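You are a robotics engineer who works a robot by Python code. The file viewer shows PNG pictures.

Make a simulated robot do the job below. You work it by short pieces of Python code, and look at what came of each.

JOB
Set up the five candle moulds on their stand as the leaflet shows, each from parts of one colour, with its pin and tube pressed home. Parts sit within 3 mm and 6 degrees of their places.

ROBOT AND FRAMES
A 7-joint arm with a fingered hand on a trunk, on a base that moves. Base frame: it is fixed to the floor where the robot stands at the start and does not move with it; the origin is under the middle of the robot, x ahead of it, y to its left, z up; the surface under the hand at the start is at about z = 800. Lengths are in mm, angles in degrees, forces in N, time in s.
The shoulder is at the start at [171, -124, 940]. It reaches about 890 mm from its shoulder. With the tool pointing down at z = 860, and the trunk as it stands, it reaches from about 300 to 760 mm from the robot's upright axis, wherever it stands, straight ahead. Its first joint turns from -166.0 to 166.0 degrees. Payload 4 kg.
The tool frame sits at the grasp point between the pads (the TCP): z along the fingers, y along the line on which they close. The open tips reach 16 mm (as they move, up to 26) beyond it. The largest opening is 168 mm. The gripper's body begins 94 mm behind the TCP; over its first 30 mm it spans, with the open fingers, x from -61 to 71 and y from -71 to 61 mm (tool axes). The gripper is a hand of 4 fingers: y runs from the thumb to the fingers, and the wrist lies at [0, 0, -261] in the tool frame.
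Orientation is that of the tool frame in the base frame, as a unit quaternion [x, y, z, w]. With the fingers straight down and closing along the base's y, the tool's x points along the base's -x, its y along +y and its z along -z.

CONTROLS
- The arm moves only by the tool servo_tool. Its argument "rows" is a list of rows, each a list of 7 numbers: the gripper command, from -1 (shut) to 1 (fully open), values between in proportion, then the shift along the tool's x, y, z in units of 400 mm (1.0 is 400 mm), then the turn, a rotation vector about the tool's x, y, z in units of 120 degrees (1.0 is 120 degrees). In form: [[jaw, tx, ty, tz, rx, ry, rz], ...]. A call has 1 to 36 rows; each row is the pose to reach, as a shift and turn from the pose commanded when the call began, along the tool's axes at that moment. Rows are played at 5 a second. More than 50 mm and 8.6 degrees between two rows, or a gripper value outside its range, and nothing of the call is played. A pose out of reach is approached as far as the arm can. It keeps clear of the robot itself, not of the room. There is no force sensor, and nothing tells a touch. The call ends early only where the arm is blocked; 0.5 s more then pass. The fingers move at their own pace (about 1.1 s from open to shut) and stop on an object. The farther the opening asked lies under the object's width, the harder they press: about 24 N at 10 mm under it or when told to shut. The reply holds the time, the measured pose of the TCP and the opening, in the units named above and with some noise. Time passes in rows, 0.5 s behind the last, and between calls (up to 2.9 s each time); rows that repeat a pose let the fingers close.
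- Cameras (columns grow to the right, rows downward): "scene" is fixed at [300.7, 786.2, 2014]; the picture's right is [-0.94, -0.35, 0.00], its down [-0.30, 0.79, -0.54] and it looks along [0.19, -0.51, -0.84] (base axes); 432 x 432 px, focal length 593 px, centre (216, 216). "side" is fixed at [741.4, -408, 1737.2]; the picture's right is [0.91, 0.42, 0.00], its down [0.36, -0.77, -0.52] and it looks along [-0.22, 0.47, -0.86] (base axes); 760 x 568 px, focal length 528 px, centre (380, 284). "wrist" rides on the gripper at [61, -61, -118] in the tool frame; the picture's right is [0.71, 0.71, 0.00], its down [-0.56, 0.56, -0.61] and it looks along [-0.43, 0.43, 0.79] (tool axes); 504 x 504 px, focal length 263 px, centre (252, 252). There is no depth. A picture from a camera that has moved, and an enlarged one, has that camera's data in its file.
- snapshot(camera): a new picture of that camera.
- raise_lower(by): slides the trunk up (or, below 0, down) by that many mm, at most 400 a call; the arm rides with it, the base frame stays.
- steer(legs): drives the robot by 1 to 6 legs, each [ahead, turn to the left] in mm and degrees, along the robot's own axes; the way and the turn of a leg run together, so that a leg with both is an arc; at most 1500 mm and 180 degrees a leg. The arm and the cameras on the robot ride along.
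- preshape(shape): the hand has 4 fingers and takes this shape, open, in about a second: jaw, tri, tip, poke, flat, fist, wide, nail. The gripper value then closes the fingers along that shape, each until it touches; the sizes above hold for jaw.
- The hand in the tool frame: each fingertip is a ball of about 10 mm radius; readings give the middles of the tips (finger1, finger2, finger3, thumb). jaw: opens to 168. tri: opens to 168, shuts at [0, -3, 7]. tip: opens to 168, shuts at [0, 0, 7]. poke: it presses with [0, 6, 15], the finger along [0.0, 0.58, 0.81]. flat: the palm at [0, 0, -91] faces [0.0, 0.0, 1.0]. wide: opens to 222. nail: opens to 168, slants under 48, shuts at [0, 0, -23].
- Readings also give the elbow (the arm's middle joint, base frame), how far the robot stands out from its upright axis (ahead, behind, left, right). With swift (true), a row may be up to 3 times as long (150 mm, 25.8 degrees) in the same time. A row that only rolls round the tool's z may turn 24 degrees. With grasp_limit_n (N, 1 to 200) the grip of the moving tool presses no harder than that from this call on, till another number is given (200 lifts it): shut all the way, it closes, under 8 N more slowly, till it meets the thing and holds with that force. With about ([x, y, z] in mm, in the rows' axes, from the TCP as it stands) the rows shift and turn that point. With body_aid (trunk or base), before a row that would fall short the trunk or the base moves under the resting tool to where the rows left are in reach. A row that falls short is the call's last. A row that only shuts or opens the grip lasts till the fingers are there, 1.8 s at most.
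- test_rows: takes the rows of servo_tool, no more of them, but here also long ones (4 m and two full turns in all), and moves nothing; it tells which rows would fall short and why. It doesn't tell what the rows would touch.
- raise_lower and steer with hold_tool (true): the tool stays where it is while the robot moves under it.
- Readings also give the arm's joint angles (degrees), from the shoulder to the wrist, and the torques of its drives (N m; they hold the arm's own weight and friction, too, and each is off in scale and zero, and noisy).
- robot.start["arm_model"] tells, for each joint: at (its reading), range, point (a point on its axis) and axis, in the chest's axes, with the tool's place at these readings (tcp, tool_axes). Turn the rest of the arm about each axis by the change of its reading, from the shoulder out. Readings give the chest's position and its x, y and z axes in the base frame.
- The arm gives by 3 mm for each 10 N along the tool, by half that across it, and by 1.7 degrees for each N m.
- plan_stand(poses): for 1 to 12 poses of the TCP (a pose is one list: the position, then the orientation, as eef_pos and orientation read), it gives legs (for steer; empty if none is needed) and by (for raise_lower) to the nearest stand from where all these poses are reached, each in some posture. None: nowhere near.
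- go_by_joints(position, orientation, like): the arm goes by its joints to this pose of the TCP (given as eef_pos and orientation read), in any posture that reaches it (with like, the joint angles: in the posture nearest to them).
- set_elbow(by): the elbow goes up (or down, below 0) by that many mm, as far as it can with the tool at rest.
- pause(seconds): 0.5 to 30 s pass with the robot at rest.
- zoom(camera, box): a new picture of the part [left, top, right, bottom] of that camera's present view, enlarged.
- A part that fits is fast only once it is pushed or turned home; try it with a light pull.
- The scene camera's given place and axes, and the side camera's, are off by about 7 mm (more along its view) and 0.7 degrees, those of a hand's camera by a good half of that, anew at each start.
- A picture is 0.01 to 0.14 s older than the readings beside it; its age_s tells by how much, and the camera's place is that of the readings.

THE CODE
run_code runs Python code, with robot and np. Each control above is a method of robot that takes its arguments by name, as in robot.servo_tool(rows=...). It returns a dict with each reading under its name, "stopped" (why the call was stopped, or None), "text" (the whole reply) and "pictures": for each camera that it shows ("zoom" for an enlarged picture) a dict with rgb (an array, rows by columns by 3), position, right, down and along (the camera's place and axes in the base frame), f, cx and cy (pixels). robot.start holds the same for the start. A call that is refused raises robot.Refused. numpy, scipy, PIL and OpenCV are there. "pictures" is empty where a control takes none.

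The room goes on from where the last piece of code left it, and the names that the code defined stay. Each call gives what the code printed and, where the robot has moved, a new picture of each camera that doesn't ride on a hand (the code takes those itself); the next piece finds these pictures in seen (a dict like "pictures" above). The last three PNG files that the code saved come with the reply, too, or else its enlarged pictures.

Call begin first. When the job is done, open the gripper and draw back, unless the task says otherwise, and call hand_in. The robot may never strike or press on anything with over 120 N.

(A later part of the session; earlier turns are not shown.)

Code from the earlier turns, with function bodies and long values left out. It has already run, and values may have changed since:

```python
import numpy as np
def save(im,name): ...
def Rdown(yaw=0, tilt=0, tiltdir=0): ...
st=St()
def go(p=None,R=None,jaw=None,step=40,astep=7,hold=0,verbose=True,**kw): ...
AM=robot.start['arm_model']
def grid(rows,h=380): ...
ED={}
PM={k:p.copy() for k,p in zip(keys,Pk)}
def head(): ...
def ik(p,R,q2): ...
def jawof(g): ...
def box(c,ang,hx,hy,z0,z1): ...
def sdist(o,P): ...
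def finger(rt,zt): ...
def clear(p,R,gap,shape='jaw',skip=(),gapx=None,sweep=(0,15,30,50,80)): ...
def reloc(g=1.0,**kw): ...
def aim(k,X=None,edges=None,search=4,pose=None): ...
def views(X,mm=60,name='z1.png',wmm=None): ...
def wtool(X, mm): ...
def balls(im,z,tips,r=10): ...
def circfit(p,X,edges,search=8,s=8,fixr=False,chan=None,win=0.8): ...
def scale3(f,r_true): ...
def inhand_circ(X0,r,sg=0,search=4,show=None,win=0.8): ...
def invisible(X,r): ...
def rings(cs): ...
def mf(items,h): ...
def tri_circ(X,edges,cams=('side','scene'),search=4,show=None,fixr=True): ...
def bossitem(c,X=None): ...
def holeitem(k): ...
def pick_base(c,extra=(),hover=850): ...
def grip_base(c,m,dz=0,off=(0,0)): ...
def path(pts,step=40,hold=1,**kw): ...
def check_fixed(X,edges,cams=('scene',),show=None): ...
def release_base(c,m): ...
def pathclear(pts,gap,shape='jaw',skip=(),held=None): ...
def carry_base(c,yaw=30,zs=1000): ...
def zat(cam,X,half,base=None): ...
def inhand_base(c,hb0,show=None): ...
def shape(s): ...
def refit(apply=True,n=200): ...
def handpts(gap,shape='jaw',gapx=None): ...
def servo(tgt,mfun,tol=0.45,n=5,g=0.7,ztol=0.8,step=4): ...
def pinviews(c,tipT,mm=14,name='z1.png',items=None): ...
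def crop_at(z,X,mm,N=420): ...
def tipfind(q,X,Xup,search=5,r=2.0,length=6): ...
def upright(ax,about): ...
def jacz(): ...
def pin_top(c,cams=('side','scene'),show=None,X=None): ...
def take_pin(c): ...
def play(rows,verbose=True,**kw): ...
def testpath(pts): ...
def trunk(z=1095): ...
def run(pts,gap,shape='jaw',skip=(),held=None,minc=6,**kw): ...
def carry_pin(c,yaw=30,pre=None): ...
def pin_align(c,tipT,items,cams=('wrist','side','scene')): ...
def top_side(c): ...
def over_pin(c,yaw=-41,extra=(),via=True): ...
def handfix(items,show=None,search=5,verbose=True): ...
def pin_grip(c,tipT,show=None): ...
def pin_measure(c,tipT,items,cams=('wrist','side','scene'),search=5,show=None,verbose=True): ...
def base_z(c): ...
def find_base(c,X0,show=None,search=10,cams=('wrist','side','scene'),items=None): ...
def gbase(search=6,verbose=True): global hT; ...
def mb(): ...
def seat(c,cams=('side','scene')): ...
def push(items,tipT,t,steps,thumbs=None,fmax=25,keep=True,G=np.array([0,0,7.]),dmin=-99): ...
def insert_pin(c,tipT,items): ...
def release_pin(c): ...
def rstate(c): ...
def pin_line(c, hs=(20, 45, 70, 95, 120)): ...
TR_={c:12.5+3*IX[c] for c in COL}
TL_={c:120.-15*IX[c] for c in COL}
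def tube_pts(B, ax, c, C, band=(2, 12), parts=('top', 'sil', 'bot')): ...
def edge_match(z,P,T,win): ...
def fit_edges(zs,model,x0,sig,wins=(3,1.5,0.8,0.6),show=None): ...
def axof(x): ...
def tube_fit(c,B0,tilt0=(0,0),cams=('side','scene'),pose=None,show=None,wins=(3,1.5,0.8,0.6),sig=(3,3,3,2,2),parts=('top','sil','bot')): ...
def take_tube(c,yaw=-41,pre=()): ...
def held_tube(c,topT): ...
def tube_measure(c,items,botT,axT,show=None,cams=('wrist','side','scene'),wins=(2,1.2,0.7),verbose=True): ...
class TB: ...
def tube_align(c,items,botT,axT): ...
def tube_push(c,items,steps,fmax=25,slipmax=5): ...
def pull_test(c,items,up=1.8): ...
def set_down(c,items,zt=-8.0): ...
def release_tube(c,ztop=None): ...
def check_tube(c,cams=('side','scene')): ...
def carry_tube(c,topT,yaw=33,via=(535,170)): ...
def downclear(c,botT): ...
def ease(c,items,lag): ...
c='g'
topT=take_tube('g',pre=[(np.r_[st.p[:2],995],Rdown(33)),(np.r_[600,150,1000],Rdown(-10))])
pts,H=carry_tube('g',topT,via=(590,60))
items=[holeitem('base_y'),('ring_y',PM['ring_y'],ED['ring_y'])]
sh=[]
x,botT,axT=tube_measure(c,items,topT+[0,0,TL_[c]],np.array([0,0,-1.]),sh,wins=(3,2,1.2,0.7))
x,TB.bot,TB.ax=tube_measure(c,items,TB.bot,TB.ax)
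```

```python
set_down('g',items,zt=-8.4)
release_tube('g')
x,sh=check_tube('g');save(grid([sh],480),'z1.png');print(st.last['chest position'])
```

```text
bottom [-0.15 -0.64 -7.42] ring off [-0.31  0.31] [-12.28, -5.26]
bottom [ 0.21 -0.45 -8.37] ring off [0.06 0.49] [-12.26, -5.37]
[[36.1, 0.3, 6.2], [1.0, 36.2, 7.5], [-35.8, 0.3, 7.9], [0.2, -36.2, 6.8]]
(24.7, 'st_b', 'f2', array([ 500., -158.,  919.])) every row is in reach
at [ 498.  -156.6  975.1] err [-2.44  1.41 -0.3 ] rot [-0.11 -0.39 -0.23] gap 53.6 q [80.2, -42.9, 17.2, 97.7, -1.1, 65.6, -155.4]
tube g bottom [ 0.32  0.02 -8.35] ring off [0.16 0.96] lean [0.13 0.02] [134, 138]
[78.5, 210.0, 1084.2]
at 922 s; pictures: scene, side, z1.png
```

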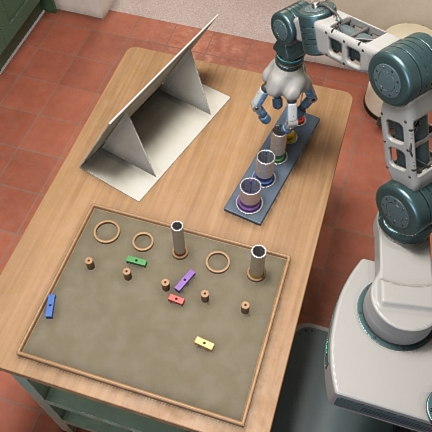

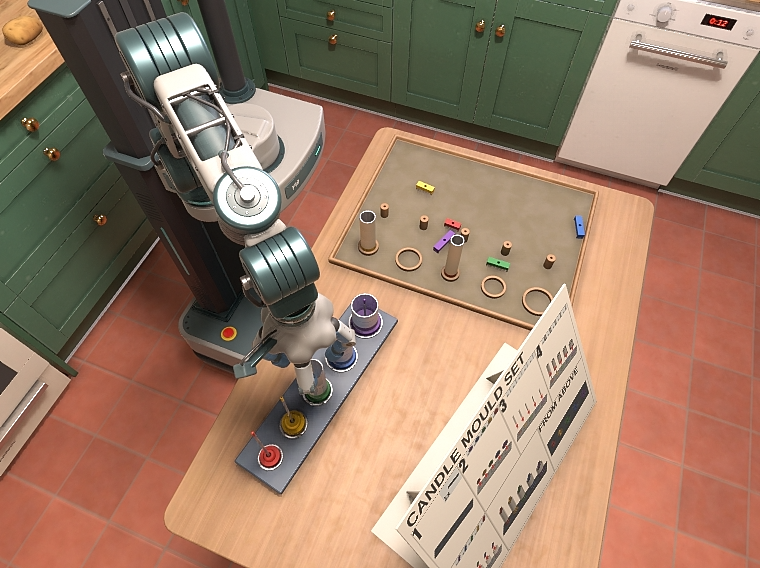

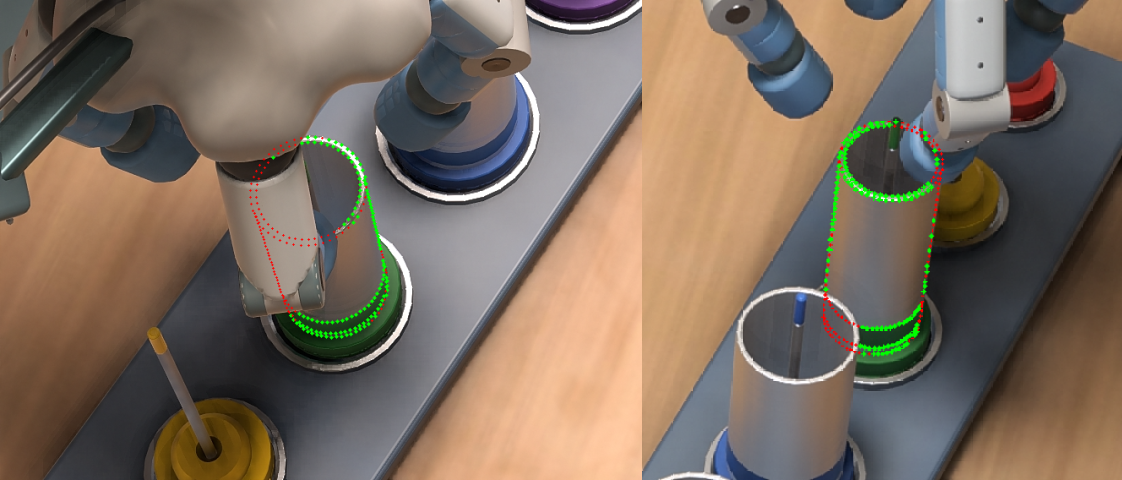

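```python
PM['base_g'][:2]=x[:2]
for cc,zh in (('y',1066),('r',1096)):
    t=PM['base_'+cc];tt=PM['tube_'+cc]
    for yaw in (30,):
        pts=[(np.r_[st.p[:2],1005],Rdown(33)),(np.r_[520,100,1005],Rdown(-10)),(np.r_[tt[:2],990],Rdown(-41)),(tt-[0,0,9],Rdown(-41)),(np.r_[tt[:2],1040],Rdown(-41)),(np.r_[560,30,zh],Rdown(0)),(np.r_[t[:2],zh],Rdown(yaw)),(np.r_[t[:2],828+TL_[cc]-22],Rdown(yaw))]
        try: print(cc,yaw,testpath(pts))
        except Exception as e: print(e)
```

```text
y 30 every row is in reach
r 30 every row is in reach
at 922 s; pictures: scene, side
```

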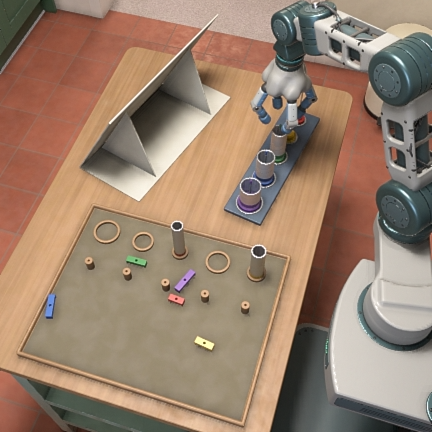

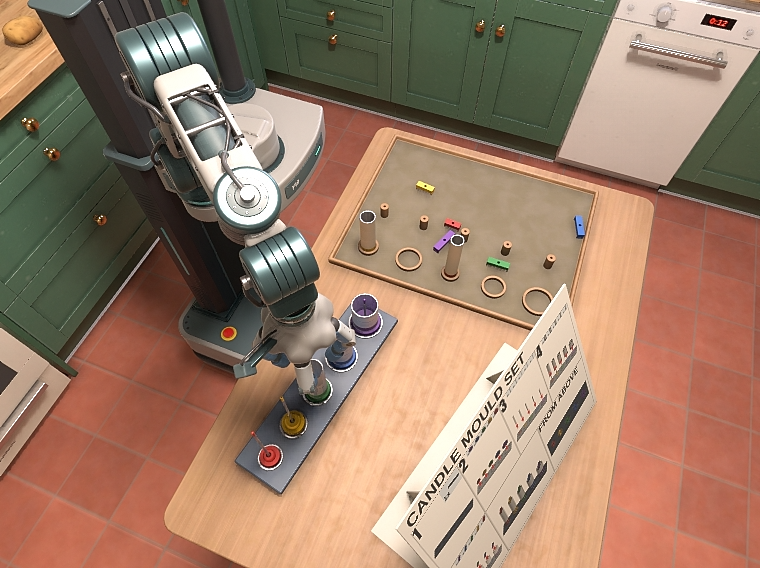

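```python
c='y'
topT=take_tube('y',pre=[(np.r_[st.p[:2],1005],Rdown(33)),(np.r_[520,100,1005],Rdown(-10))])
```

```text
(37.8, 'sp_g', 'f2', array([ 500., -158.,  985.])) every row is in reach
at [440.1 177.1 936.1] err [-0.12  3.32 -1.03] rot [-0.27 -0.39 -0.11] gap 45.2 q [61.4, -83.7, -9.7, 139.0, 0.4, 50.6, -23.1]
servo left [ 1.03 -0.74  0.52] after 1 gap 45.2 tq [-5.24, -5.19]
servo left [-0.42 -0.77 -0.34] after 4 gap 45.2 tq [-5.47, -4.89]
[[21.3, 0.4, 5.8], [-0.4, 22.4, 6.2], [-23.0, 0.7, 6.4], [-0.4, -21.3, 6.5]] 28.7
top in hand [-0.35  0.67 -8.9 ] 0.80
at 938 s; pictures: scene, side, z3.png
```

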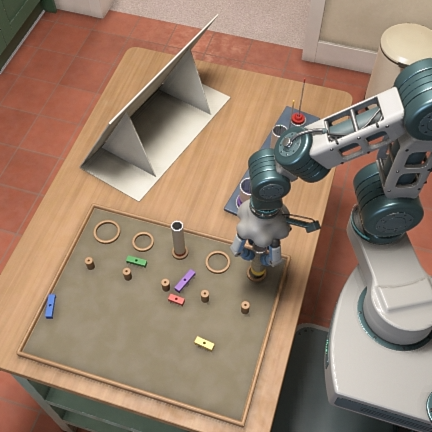

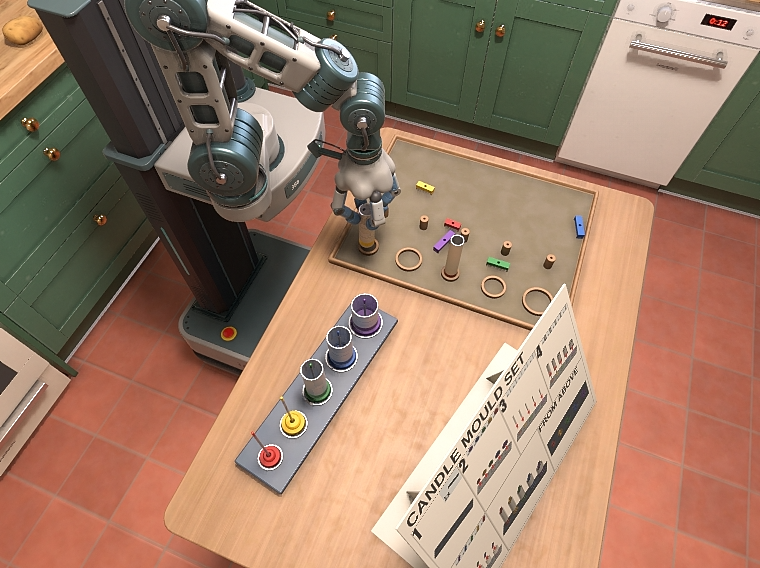

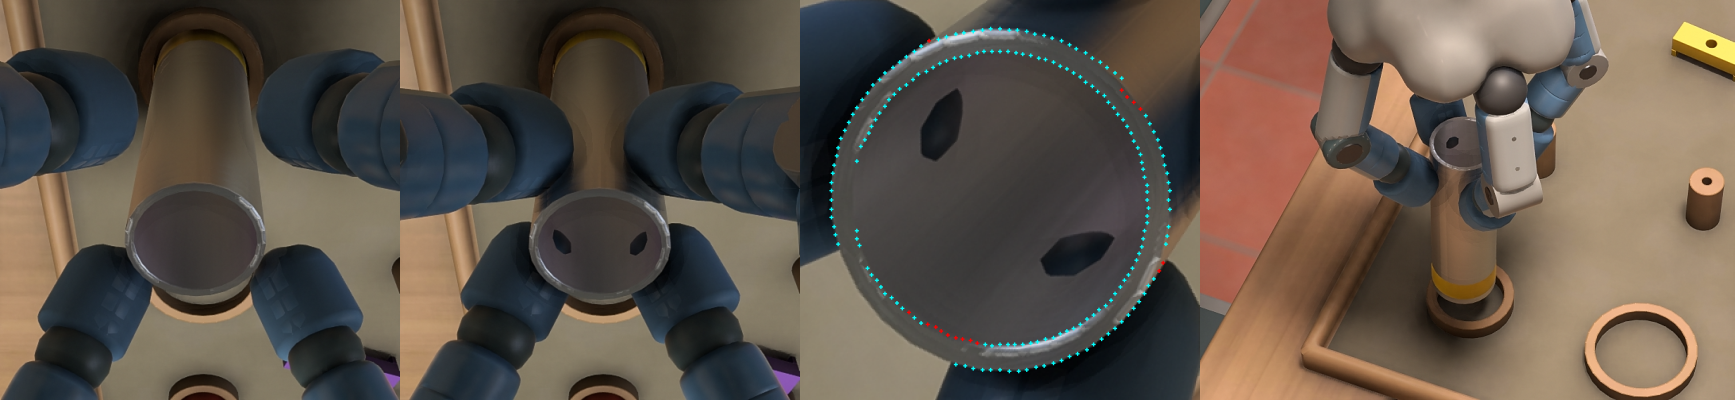

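```python
t=PM['base_y'];H=held_tube(c,topT)
pts=[(np.r_[st.p[:2],960],st.R,25),(np.r_[490,150,1030],Rdown(-25)),(np.r_[550,30,1066],Rdown(0)),(np.r_[t[:2],1066],Rdown(30),30)]
run(pts,2*TR_[c],held=H,skip=['sp_y','wr'])
items=[holeitem('base_r'),('ring_r',PM['ring_r'],ED['ring_r'])]
sh=[];x,botT,axT=tube_measure(c,items,topT+[0,0,TL_[c]],np.array([0,0,-1.]),sh,wins=(3,2,1.2,0.7));save(grid([sh],480),'z1.png')
print(downclear(c,botT),st.last['chest position'])
```

```text
(16.6, 'sp_g', 'held', array([ 507., -161., 1066.])) every row is in reach
at [ 488.5 -227.7 1063.5] err [-3.34  0.79 -2.5 ] rot [-0.22 -0.06 -0.34] gap 28.2 q [83.1, -38.4, 23.0, 72.0, 1.0, 84.8, -161.6]
tube bottom off [ -1.69  -2.16 130.15] lean [-0.23  1.2 ] tool [ 0.76 -1.46 95.41] [202, 135, 167] n 2
((17.7, 'st_g', 'f2', array([ 492., -228.,  919.])), 'every row is in reach') [79.4, 210.4, 1086.2]
at 944 s; pictures: scene, side, z1.png
```

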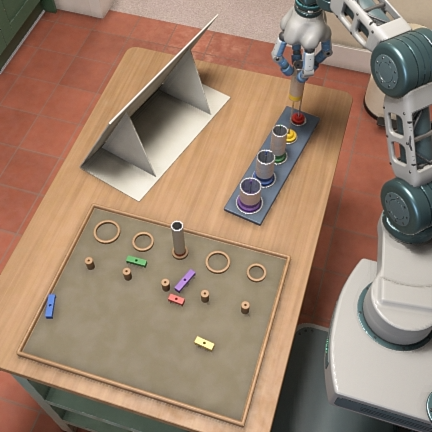

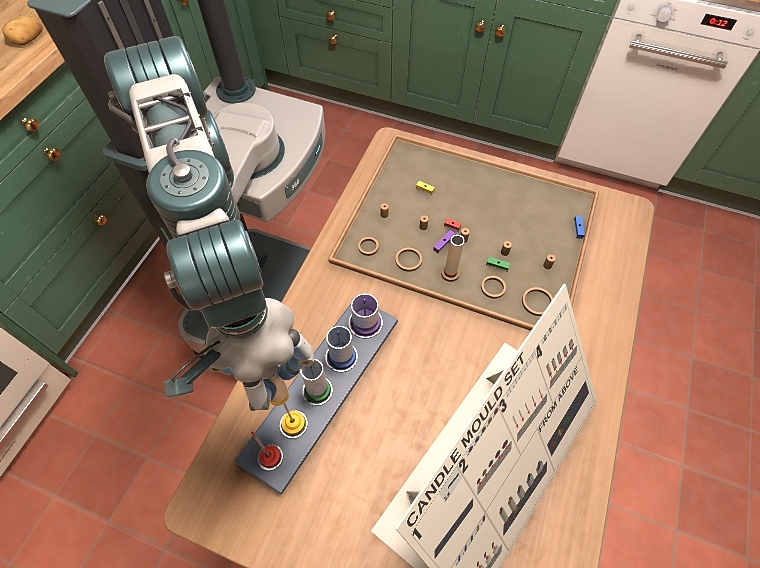

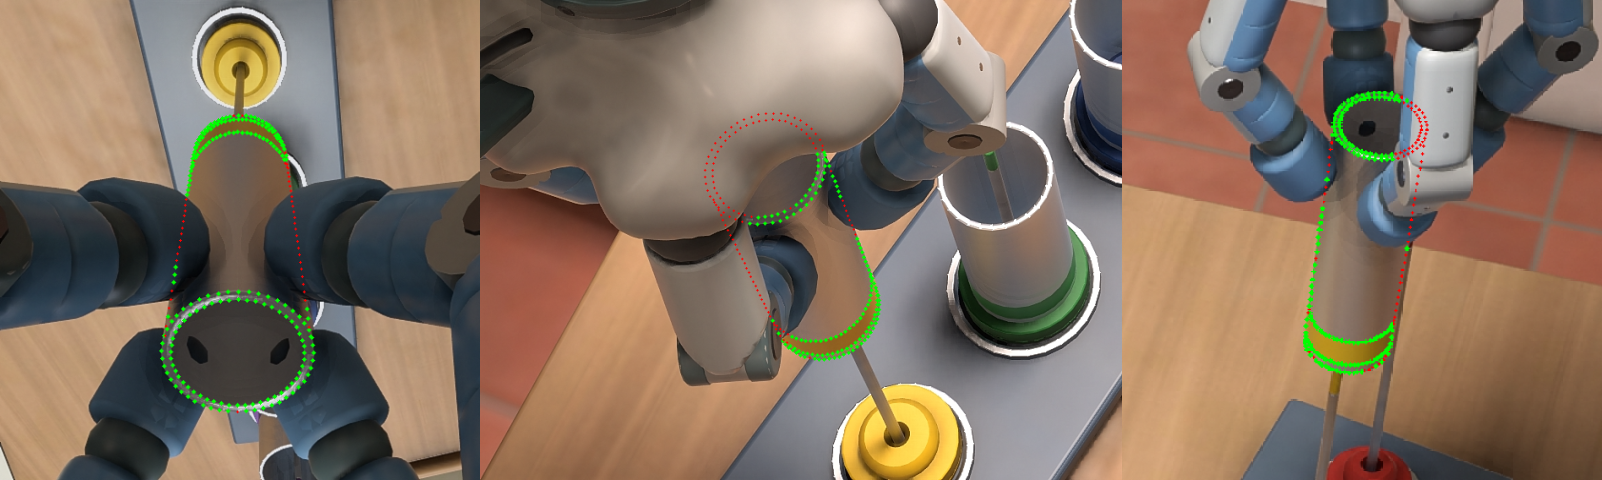

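```python
tube_align(c,items,botT,axT)
go(hold=2,grasp_limit_n=28,jaw=jawof(2*TR_[c]-20),verbose=False)
x,TB.bot,TB.ax=tube_measure(c,items,TB.bot,TB.ax);TB.x=x
assert np.hypot(*(x[:2]-PM['base_'+c][:2]))<1.8
tube_push(c,items,[3,3,3,2,2,2,2,2,2,2,2,2],fmax=22)
```

```text
servo left [ 0.89 -0.56  0.04] after 0 gap 28.5 tq [-13.36, -5.94]
tube bottom off [ 0.93  1.33 18.49] lean [ 0.22 -0.71] tool [ 0.14 -0.62 96.53] [179, 90, 122] n 2
servo left [ 0.24 -0.48 -0.09] after 2 gap 28.4 tq [-14.46, -5.86]
servo left [-0.06 -0.17 -0.36] after 2 gap 29.1 tq [-14.45, -6.06]
tube bottom off [0.   0.14 3.38] lean [-0.04  0.11] tool [ 0.06 -0.57 96.48] [176, 85, 112] n 2
tube bottom off [-0.26  0.27  3.58] lean [ 0.08 -0.07] tool [ 0.12 -0.31 96.28] [172, 83, 113] n 2
bottom [ 0.82 -0.74  0.95] lean [ 0.18 -0.02] slip 0.0 lag 0.3 F [ 0.4 -0.6]
bottom [ 0.45 -0.71 -2.77] lean [0.02 0.21] slip 0.8 lag -1.1 F [-0.6  0.3]
bottom [ 0.02 -0.81 -5.49] lean [0.07 0.31] slip 0.1 lag -0.2 F [-0.5  0.3]
bottom [ 0.07 -0.82 -7.53] lean [0.09 0.29] slip 0.6 lag -0.7 F [-0.8 -1.1]
bottom [ 0.03 -0.55 -8.17] lean [0.05 0.26] slip 0.3 lag 1.0 F [1.9 1.7]
bottom [ 0.19 -0.59 -7.96] lean [-0.08  0.58] slip 0.4 lag 3.1 F [6.8 7.1]
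bottom [ 0.11 -0.74 -7.93] lean [-0.3   0.29] slip 0.7 lag 4.8 F [11.2  9.6]
bottom [ 0.05 -0.72 -7.97] lean [-0.2   0.32] slip 0.9 lag 6.5 F [15.4 13.5]
bottom [ 0.23 -0.72 -7.6 ] lean [-0.01  0.33] slip 0.2 lag 9.6 F [16.9 15.6]
bottom [ 0.45 -0.64 -7.87] lean [0.19 0.39] slip 0.3 lag 11.2 F [20.1 16.6]
bottom [ 0.27 -0.86 -8.33] lean [0.07 0.24] slip 1.7 lag 11.4 F [25.1 21.6]
at 971 s; pictures: scene, side, z3.png, z1.png
```

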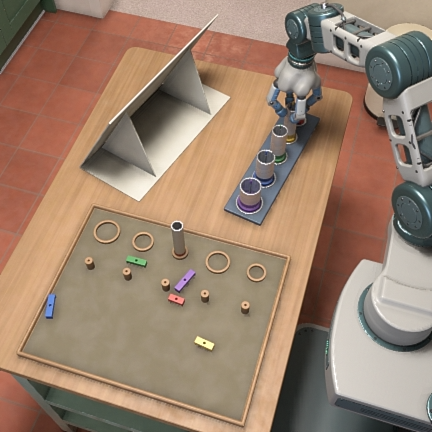

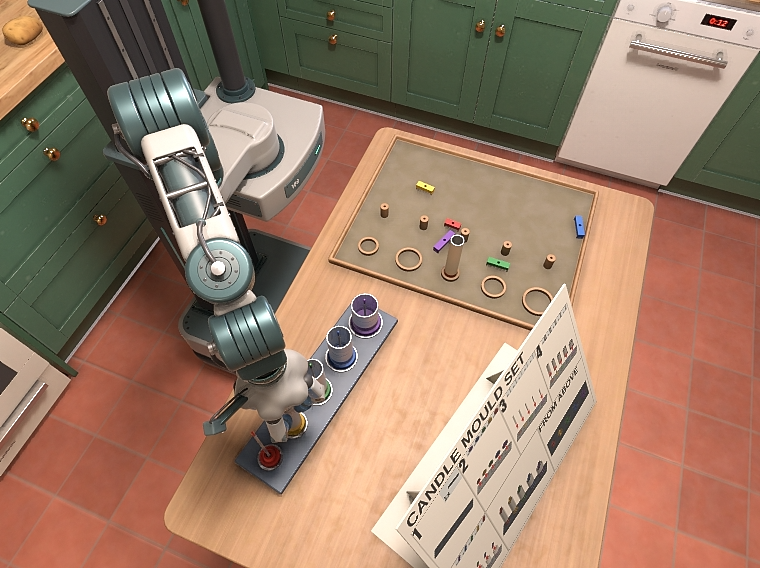

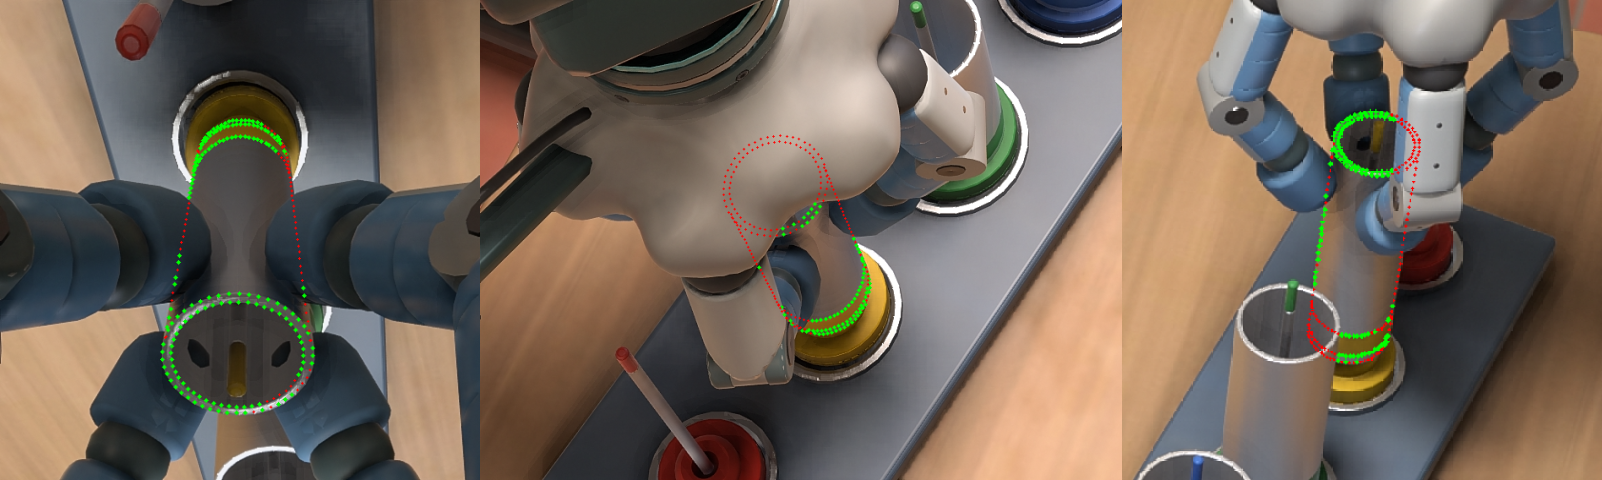

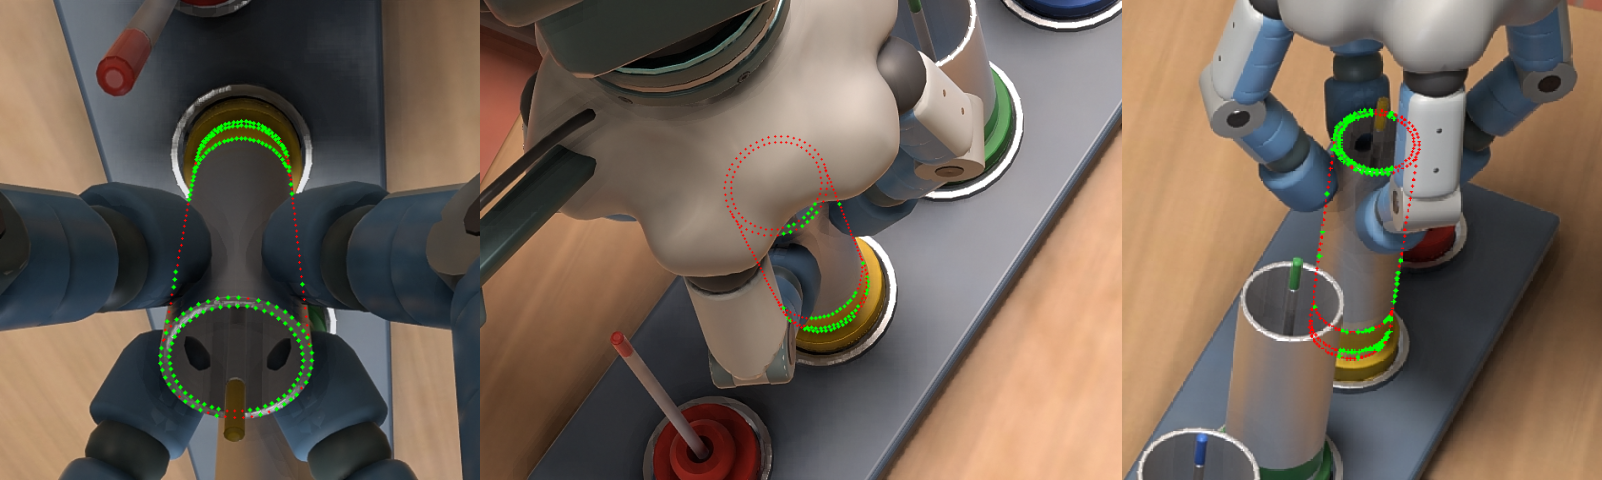

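```python
ease(c,items,st.lag-0.5)
pull_test(c,items,up=1.2)
```

```text
tube bottom off [ 0.41 -0.77 -7.79] lean [-0.08  0.47] tool [ 0.3  -0.75 95.56] [175, 67, 97] n 2
bottom [ 0.49 -0.76 -8.3 ] [-11.86, -5.17] [ 0.99 -0.77 94.98]
bottom [ 0.31 -0.56 -7.67] [-12.93, -4.52] [ 0.06 -1.43 96.19]
bottom [ 0.36 -0.55 -7.66] [-13.59, -5.78] [ 0.04 -1.49 96.38]
bottom [-0.12 -0.61 -7.4 ] [-14.26, -6.34] [ 0.43 -1.33 95.54]
bottom [ 0.15 -0.73 -5.08] [-14.63, -6.38] [ 0.15 -1.28 96.39]
at 975 s; pictures: scene, side, z1.png
```

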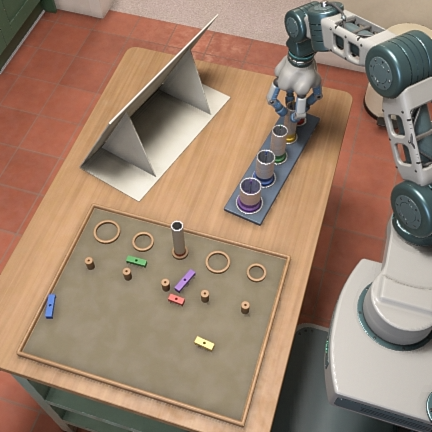

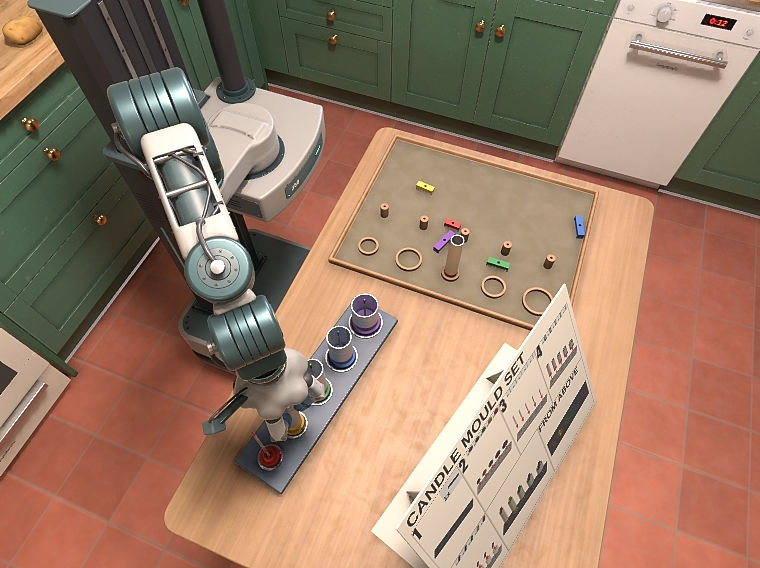

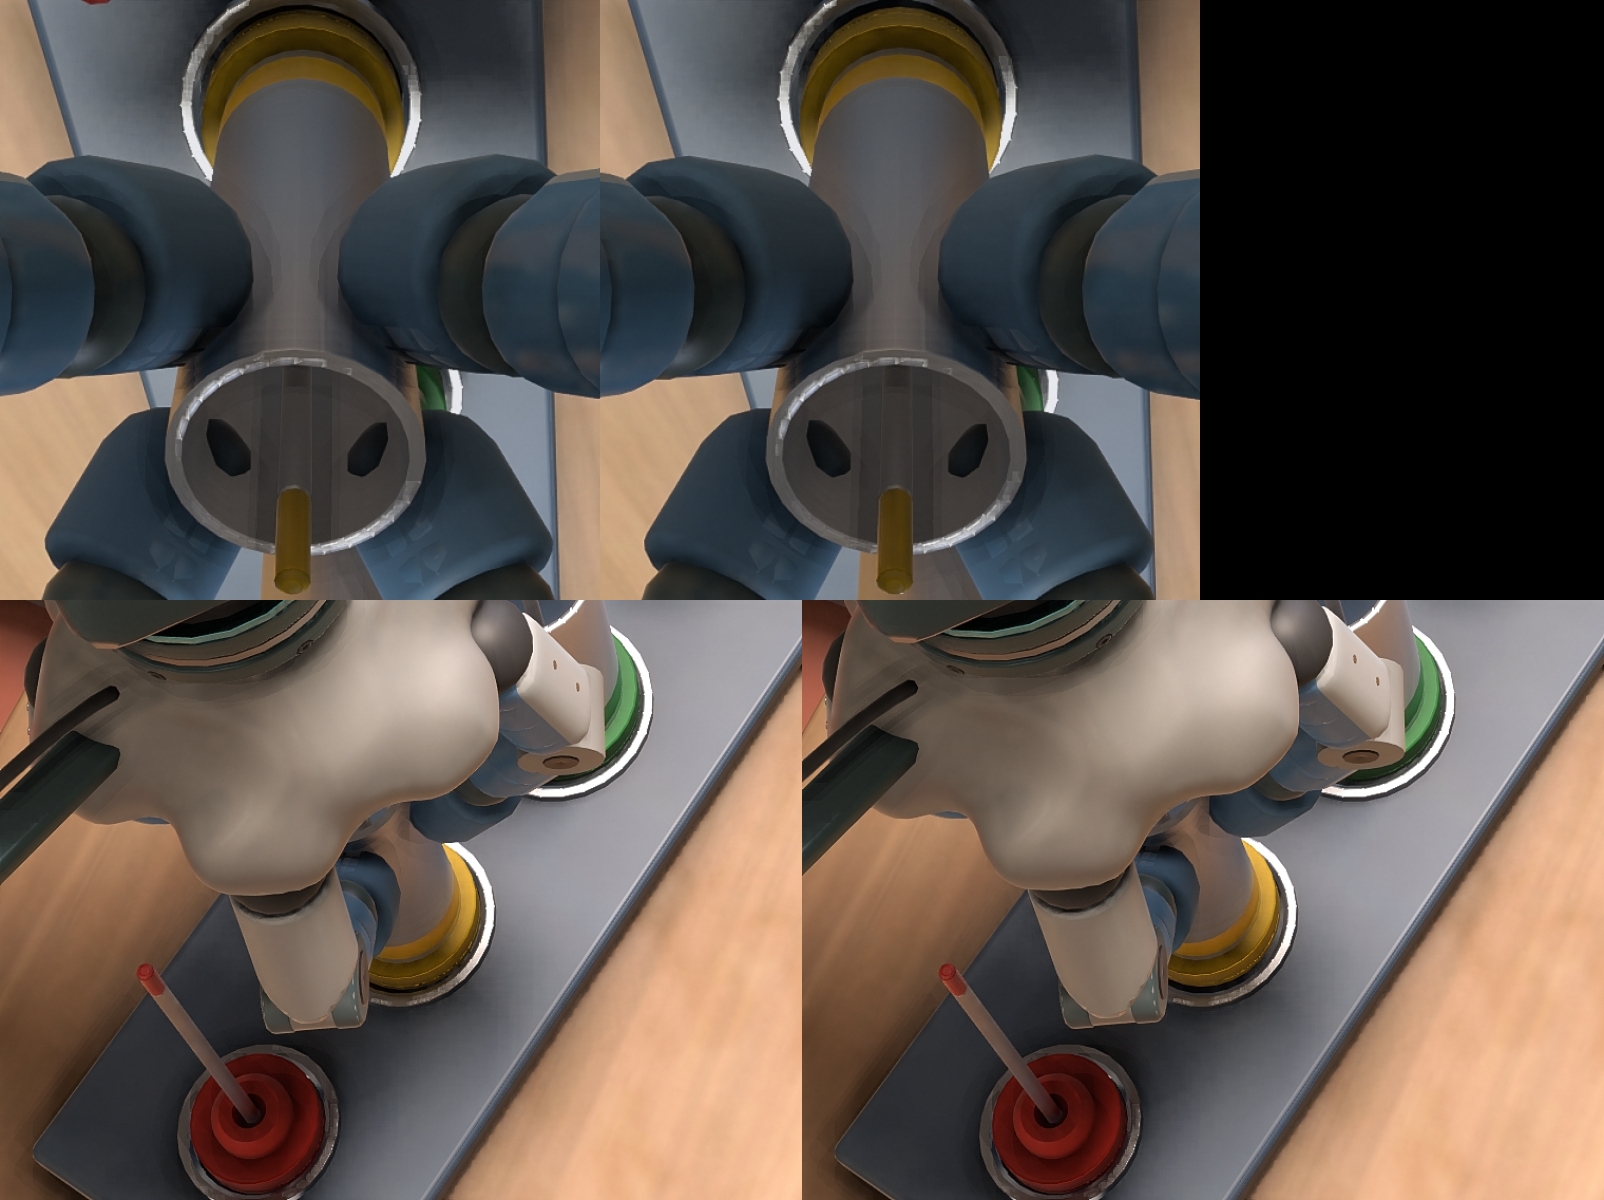

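```python
set_down('y',items,zt=-8.0)
release_tube('y')
x,sh=check_tube('y');save(grid([sh],480),'z1.png');print(st.last['chest position'])
```

```text
bottom [ 0.51 -1.54 -7.1 ] ring off [-0.08 -0.37] [-14.95, -6.04]
bottom [ 0.43 -1.79 -8.07] ring off [-0.17 -0.61] [-14.0, -5.78]
[[32.8, 0.1, 7.1], [0.6, 31.7, 6.3], [-33.9, -0.2, 7.7], [-0.5, -32.9, 6.7]]
(23.1, 'st_g', 'f2', array([ 492., -230.,  934.])) every row is in reach
at [ 490.4 -229.4  989.1] err [-1.24  0.56 -1.3 ] rot [ 0.01 -0.21 -0.09] gap 47.6 q [87.4, -43.3, 27.3, 80.1, -1.7, 72.9, -158.6]
tube y bottom [ 0.45 -1.55 -8.29] ring off [-0.14 -0.38] lean [0.02 0.08] [171, 140]
[78.2, 210.7, 1084.9]
at 981 s; pictures: scene, side, z1.png
```

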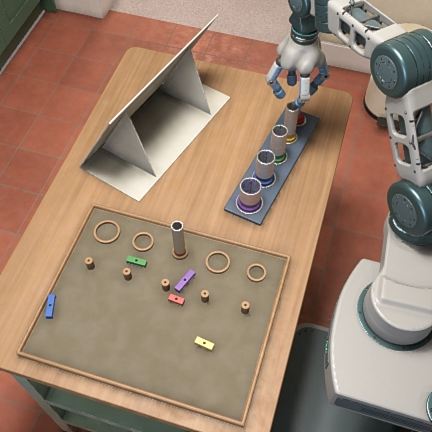

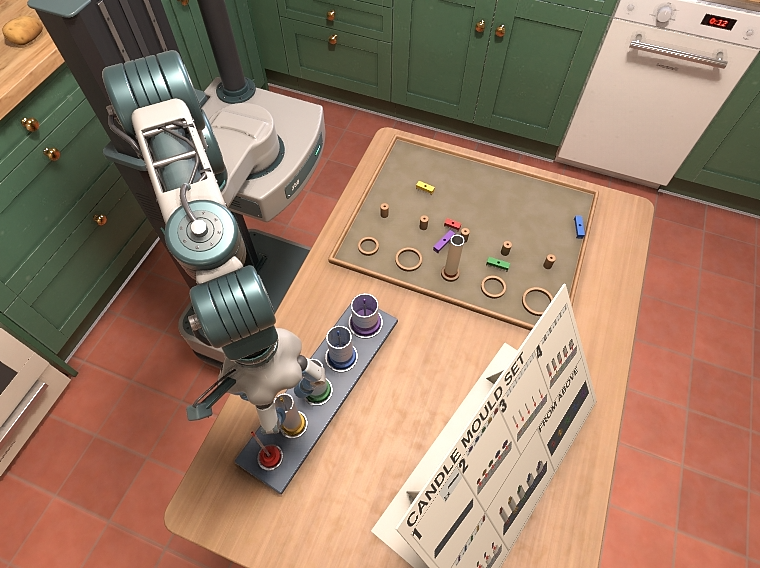

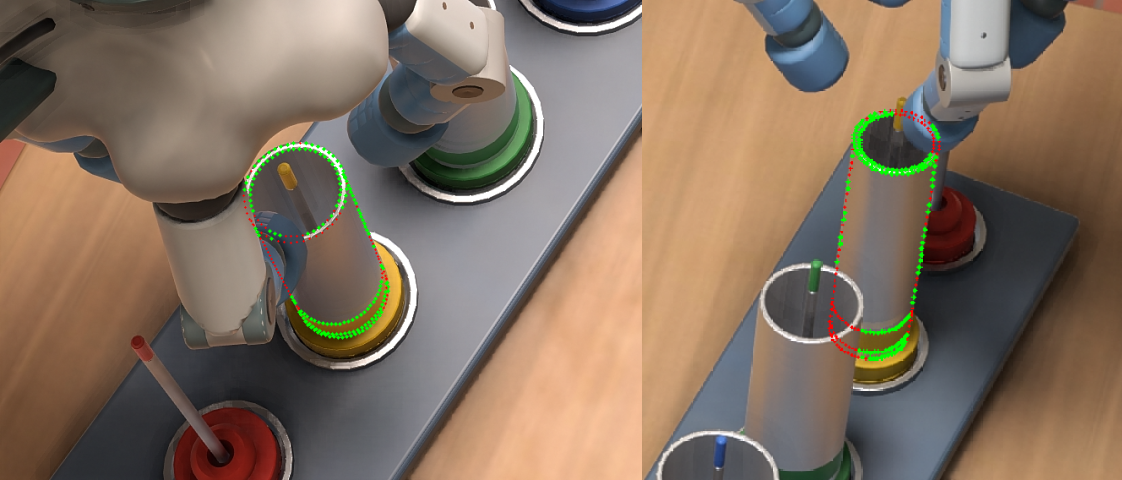

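```python
PM['base_y'][:2]=x[:2]
c='r'
topT=take_tube('r',pre=[(np.r_[st.p[:2],1015],Rdown(30)),(np.r_[570,50,1015],Rdown(-10))])
```

```text
(34.4, 'sp_y', 'f3', array([ 492., -230.,  999.])) every row is in reach
at [623.6 186.5 951.7] err [-0.26  0.3  -0.49] rot [-0.12 -0.32 -0.33] gap 41.4 q [57.8, -69.7, 22.2, 96.0, 0.5, 61.6, -33.6]
servo left [ 0.35 -0.94  0.54] after 0 gap 41.4 tq [-12.62, -5.77]
servo left [ 0.09 -0.55  0.02] after 3 gap 41.4 tq [-12.92, -5.31]
[[19.3, 0.0, 5.0], [0.6, 20.0, 5.7], [-19.5, 0.0, 5.3], [0.8, -19.6, 4.6]] 28.2
top in hand [-0.6   0.43 -9.71] 0.66
at 995 s; pictures: scene, side, z3.png
```

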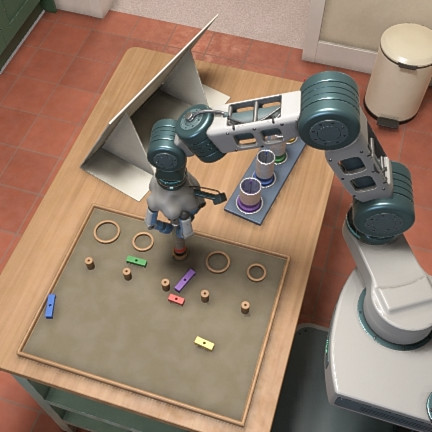

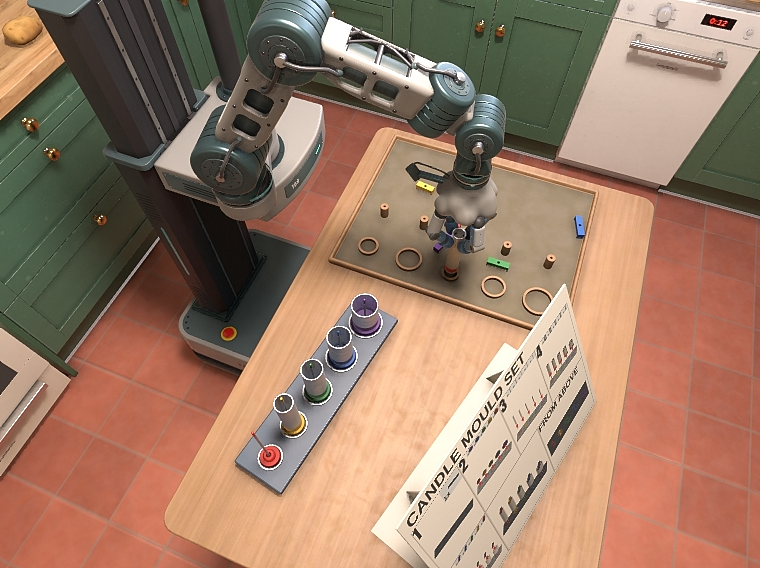

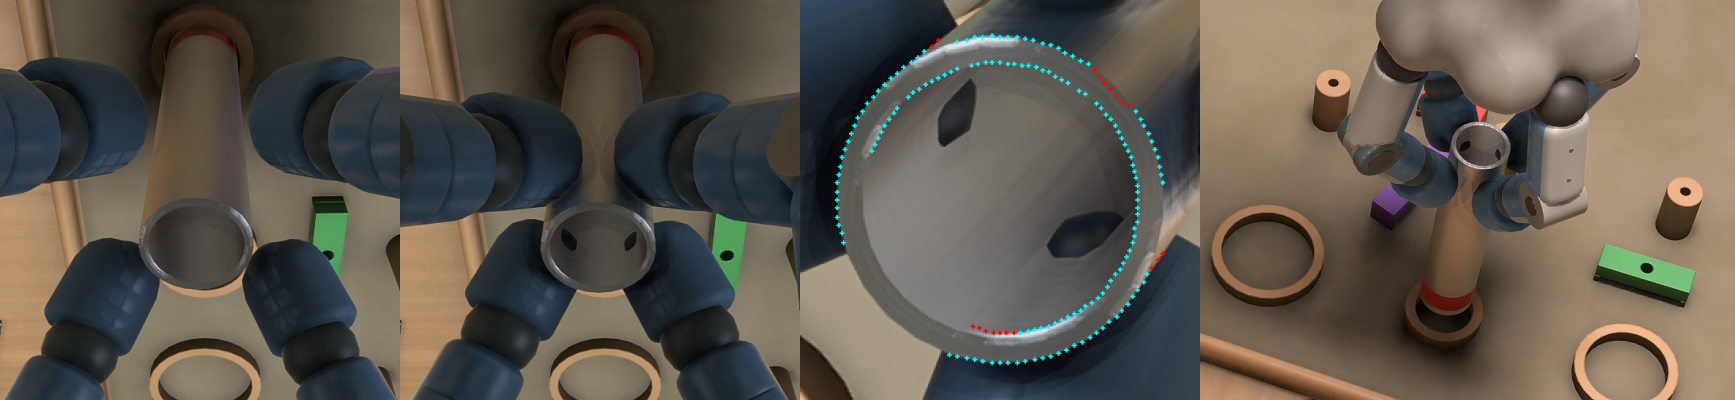

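```python
print(st.last['trunk travel left (down, up)'],st.last['chest position'],AM['range'])
t=PM['base_r'];H=held_tube(c,topT)
pts=[(np.r_[st.p[:2],1000],st.R,25),(np.r_[585,20,1085],Rdown(0)),(np.r_[t[:2],1097],Rdown(28),30)]
print(pathclear(pts,25,'jaw',skip=['sp_r','wr'],held=H),testpath(pts))
for q2 in (-30,-40,-50): print(ik(np.r_[t[:2],1097],Rdown(28),q2))
```

```text
[-570.0, 20.0] [78.2, 210.4, 1087.3] [[-164.0, 164.0], [-135.0, 135.0], [-84.0, 118.0], [2.0, 147.0], [-84.0, 84.0], [-115.0, 115.0], [-172.0, 172.0]]
(20.0, 'sp_y', 'held', array([ 506., -230., 1095.])) every row is in reach
(array([  81.72,  -30.  ,   38.87,   40.38,   -0.01,  100.76, -165.97]), np.float64(0.0004784819341018017))
(array([  89.49,  -40.  ,   47.32,   25.48,   -0.  ,  107.2 , -163.74]), np.float64(0.00022640541629947956))
(array([  97.47,  -50.  ,   53.22,   14.93,   -0.18,  109.94, -161.56]), np.float64(7.19389162858392))
at 995 s; pictures: scene, side
```

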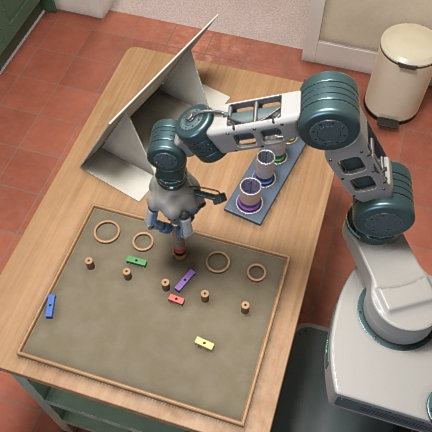

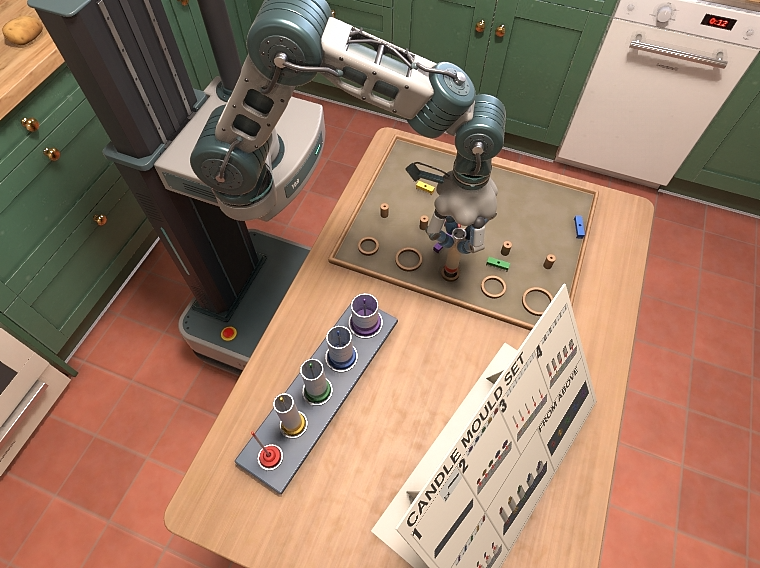

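```python
botT=topT+[0,0,120];botT[:2]=0
def tpose(d,th,td,yaw=28,off=0):
    R=Rdown(yaw,th,td);B=np.r_[t[:2],970.4-d];B[:2]+=off*np.array([np.cos(np.radians(td)),np.sin(np.radians(td))]);return B-R@botT,R
for td in (-40,-55,-70):
    for d,th in ((-14,8),(20,8),(40,5.3),(60,2.7),(80,0)):
        p,R=tpose(d,th,td);print(td,d,th,p.round(),R[:,2].round(2),[ (ik(p,R,q2)[0].round()) for q2 in (-30,-40)])
```

```text
-40 -14 8 [ 474. -285. 1094.] [ 0.11 -0.09 -0.99] [array([  84.,  -30.,   22.,   68.,  -10.,   82., -158.]), array([  91.,  -40.,   26.,   62.,   -9.,   84., -156.])]
-40 20 8 [ 474. -285. 1060.] [ 0.11 -0.09 -0.99] [array([  83.,  -30.,   22.,   76.,   -5.,   75., -163.]), array([  91.,  -40.,   25.,   71.,   -4.,   76., -161.])]
-40 40 5.3 [ 478. -289. 1040.] [ 0.07 -0.06 -1.  ] [array([  83.,  -30.,   26.,   73.,   -3.,   76., -164.]), array([  90.,  -40.,   29.,   68.,   -3.,   78., -162.])]
-40 60 2.7 [ 481. -292. 1021.] [ 0.04 -0.03 -1.  ] [array([  82.,  -30.,   30.,   70.,   -2.,   77., -165.]), array([  90.,  -40.,   34.,   65.,   -1.,   79., -163.])]
-40 80 0 [ 485. -295. 1001.] [ 0.  0. -1.] [array([  82.,  -30.,   35.,   66.,    0.,   79., -166.]), array([  89.,  -40.,   39.,   60.,    0.,   81., -164.])]
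-55 -14 8 [ 477. -283. 1094.] [ 0.08 -0.11 -0.99] [array([  80.,  -30.,   21.,   70.,    8.,   81., -172.]), array([  87.,  -40.,   24.,   65.,   10.,   83., -172.])]
-55 20 8 [ 477. -283. 1060.] [ 0.08 -0.11 -0.99] [array([  81.,  -30.,   21.,   77.,    4.,   74., -169.]), array([  88.,  -40.,   24.,   73.,    6.,   76., -168.])]
-55 40 5.3 [ 480. -287. 1040.] [ 0.05 -0.08 -1.  ] [array([  81.,  -30.,   25.,   74.,    3.,   76., -168.]), array([  88.,  -40.,   28.,   69.,    4.,   77., -167.])]
-55 60 2.7 [ 482. -291. 1021.] [ 0.03 -0.04 -1.  ] [array([  81.,  -30.,   30.,   71.,    2.,   77., -167.]), array([  89.,  -40.,   33.,   65.,    2.,   79., -166.])]
-55 80 0 [ 485. -295. 1001.] [ 0.  0. -1.] [array([  82.,  -30.,   35.,   66.,    0.,   79., -166.]), array([  89.,  -40.,   39.,   60.,    0.,   81., -164.])]
-70 -14 8 [ 480. -281. 1094.] [ 0.05 -0.13 -0.99] [array([ 76., -30.,  22.,  68.,  28.,  82., 172.]), array([ 83., -40.,  26.,  62.,  37.,  83., 166.])]
-70 20 8 [ 480. -281. 1060.] [ 0.05 -0.13 -0.99] [array([  79.,  -30.,   21.,   77.,    9.,   75., -172.]), array([  86.,  -40.,   24.,   73.,   12.,   76., -172.])]
-70 40 5.3 [ 482. -286. 1040.] [ 0.03 -0.09 -1.  ] [array([  79.,  -30.,   25.,   74.,    9.,   76., -172.]), array([  87.,  -40.,   28.,   69.,   11.,   78., -172.])]
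-70 60 2.7 [ 484. -290. 1021.] [ 0.02 -0.04 -1.  ] [array([  80.,  -30.,   30.,   71.,    5.,   77., -169.]), array([  88.,  -40.,   33.,   65.,    6.,   79., -168.])]
-70 80 0 [ 485. -295. 1001.] [ 0.  0. -1.] [array([  82.,  -30.,   35.,   66.,    0.,   79., -166.]), array([  89.,  -40.,   39.,   60.,    0.,   81., -164.])]
at 995 s; pictures: none, as the robot has not moved
```

```python
p,R=tpose(-17,7,-45)
pts=[(np.r_[st.p[:2],1000],st.R,25),(np.r_[570,0,1080],Rdown(0,4,-25)),(p,R,30)]
run(pts,25,skip=['sp_r','wr'],held=H)
items=[holeitem('base_r'),('ring_r',PM['ring_r'],ED['ring_r'])]
sh=[];x,botT,axT=tube_measure(c,items,topT+[0,0,TL_[c]],np.array([0,0,-1.]),sh,wins=(3,2,1.2,0.7));save(grid([sh],480),'z1.png')
print(st.last['chest position'])
```

```text
(19.0, 'sp_y', 'held', array([ 497., -221., 1093.])) every row is in reach
at [ 474.8 -284.3 1095.9] err [-1.15  1.45 -0.97] rot [-0.28 -0.14 -0.05] gap 27.8 q [85.1, -34.0, 23.9, 64.7, -1.9, 84.1, -163.4]
tube bottom off [  1.04   0.94 150.03] lean [-5.33  5.06] tool [ -0.76   0.08 110.86] [159, 192, 164] n 2
[78.2, 210.2, 1087.0]
at 1000 s; pictures: scene, side, z1.png
```

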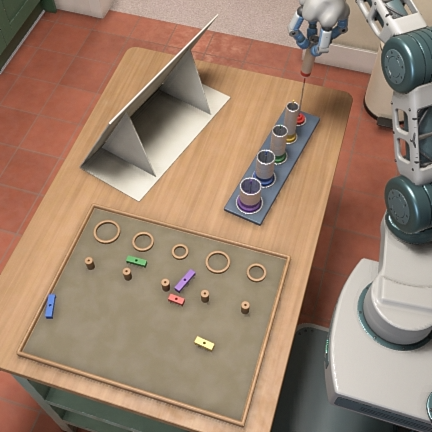

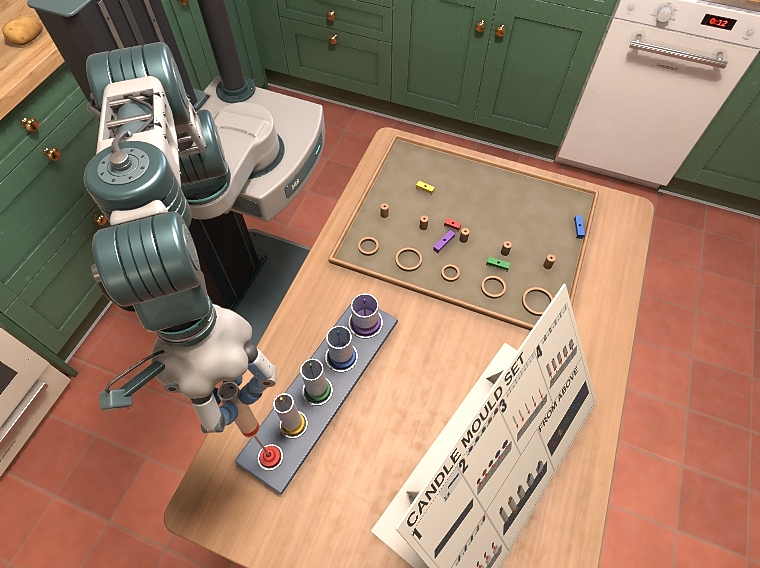

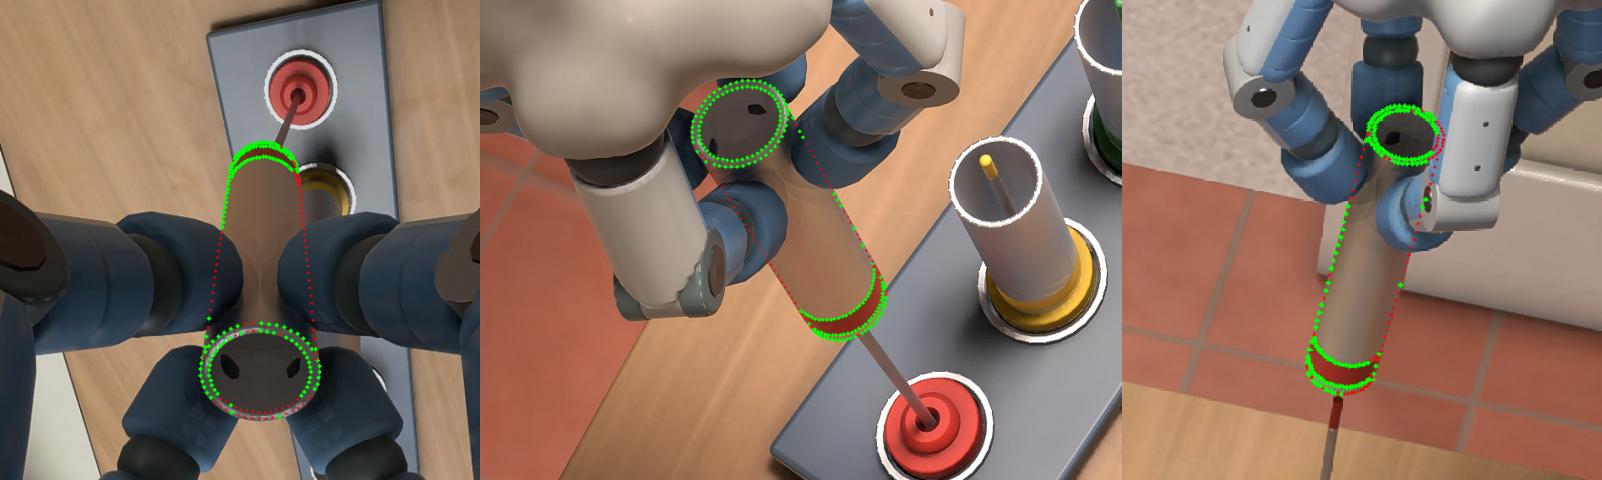

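```python
corr=np.r_[-0.7*(x[:2]-t[:2]),0]
p0_,R0_=tpose(-17,7,-45);corr+=st.p-p0_
def tp(d,th):
    p,R=tpose(d,th,-45);return (p+corr,R,6)
run([tp(12,7),tp(30,4)],25,skip=['sp_r'])
x,botT,axT=tube_measure(c,items,botT,axT);assert np.hypot(*(x[:2]-t[:2]))<4
run([tp(45,2),tp(60,0),tp(75,0)],25,skip=['sp_r'])
sh=[];x,botT,axT=tube_measure(c,items,botT,axT,sh);save(grid([sh],480),'z1.png')
print(downclear(c,botT))
```

```text
(86.7, 'sp_y', 'f2', array([ 479., -290., 1050.])) every row is in reach
at [ 479.2 -290.7 1050.4] err [-0.11 -0.21 -0.04] rot [-0.23 -0.06  0.01] gap 28.2 q [86.5, -36.1, 29.1, 65.7, 0.1, 81.0, -164.7]
tube bottom off [  0.78  -0.43 102.21] lean [-2.85  3.01] tool [ -0.6    0.32 111.65] [152, 122, 152] n 2
(54.8, 'sp_y', 'f2', array([ 485., -296., 1007.])) every row is in reach
at [ 482.9 -294.3 1005.3] err [-2.12  1.8  -1.21] rot [ 0.14 -0.08  0.02] gap 28.2 q [84.7, -33.7, 35.6, 63.9, -0.6, 80.5, -164.7]
tube bottom off [-0.11 -0.08 58.16] lean [-0.05  0.32] tool [ -0.16  -0.6  111.08] [181, 86, 157] n 2
((16.1, 'st_y', 'f2', array([ 485., -295.,  935.])), 'every row is in reach')
at 1007 s; pictures: scene, side, z1.png
```

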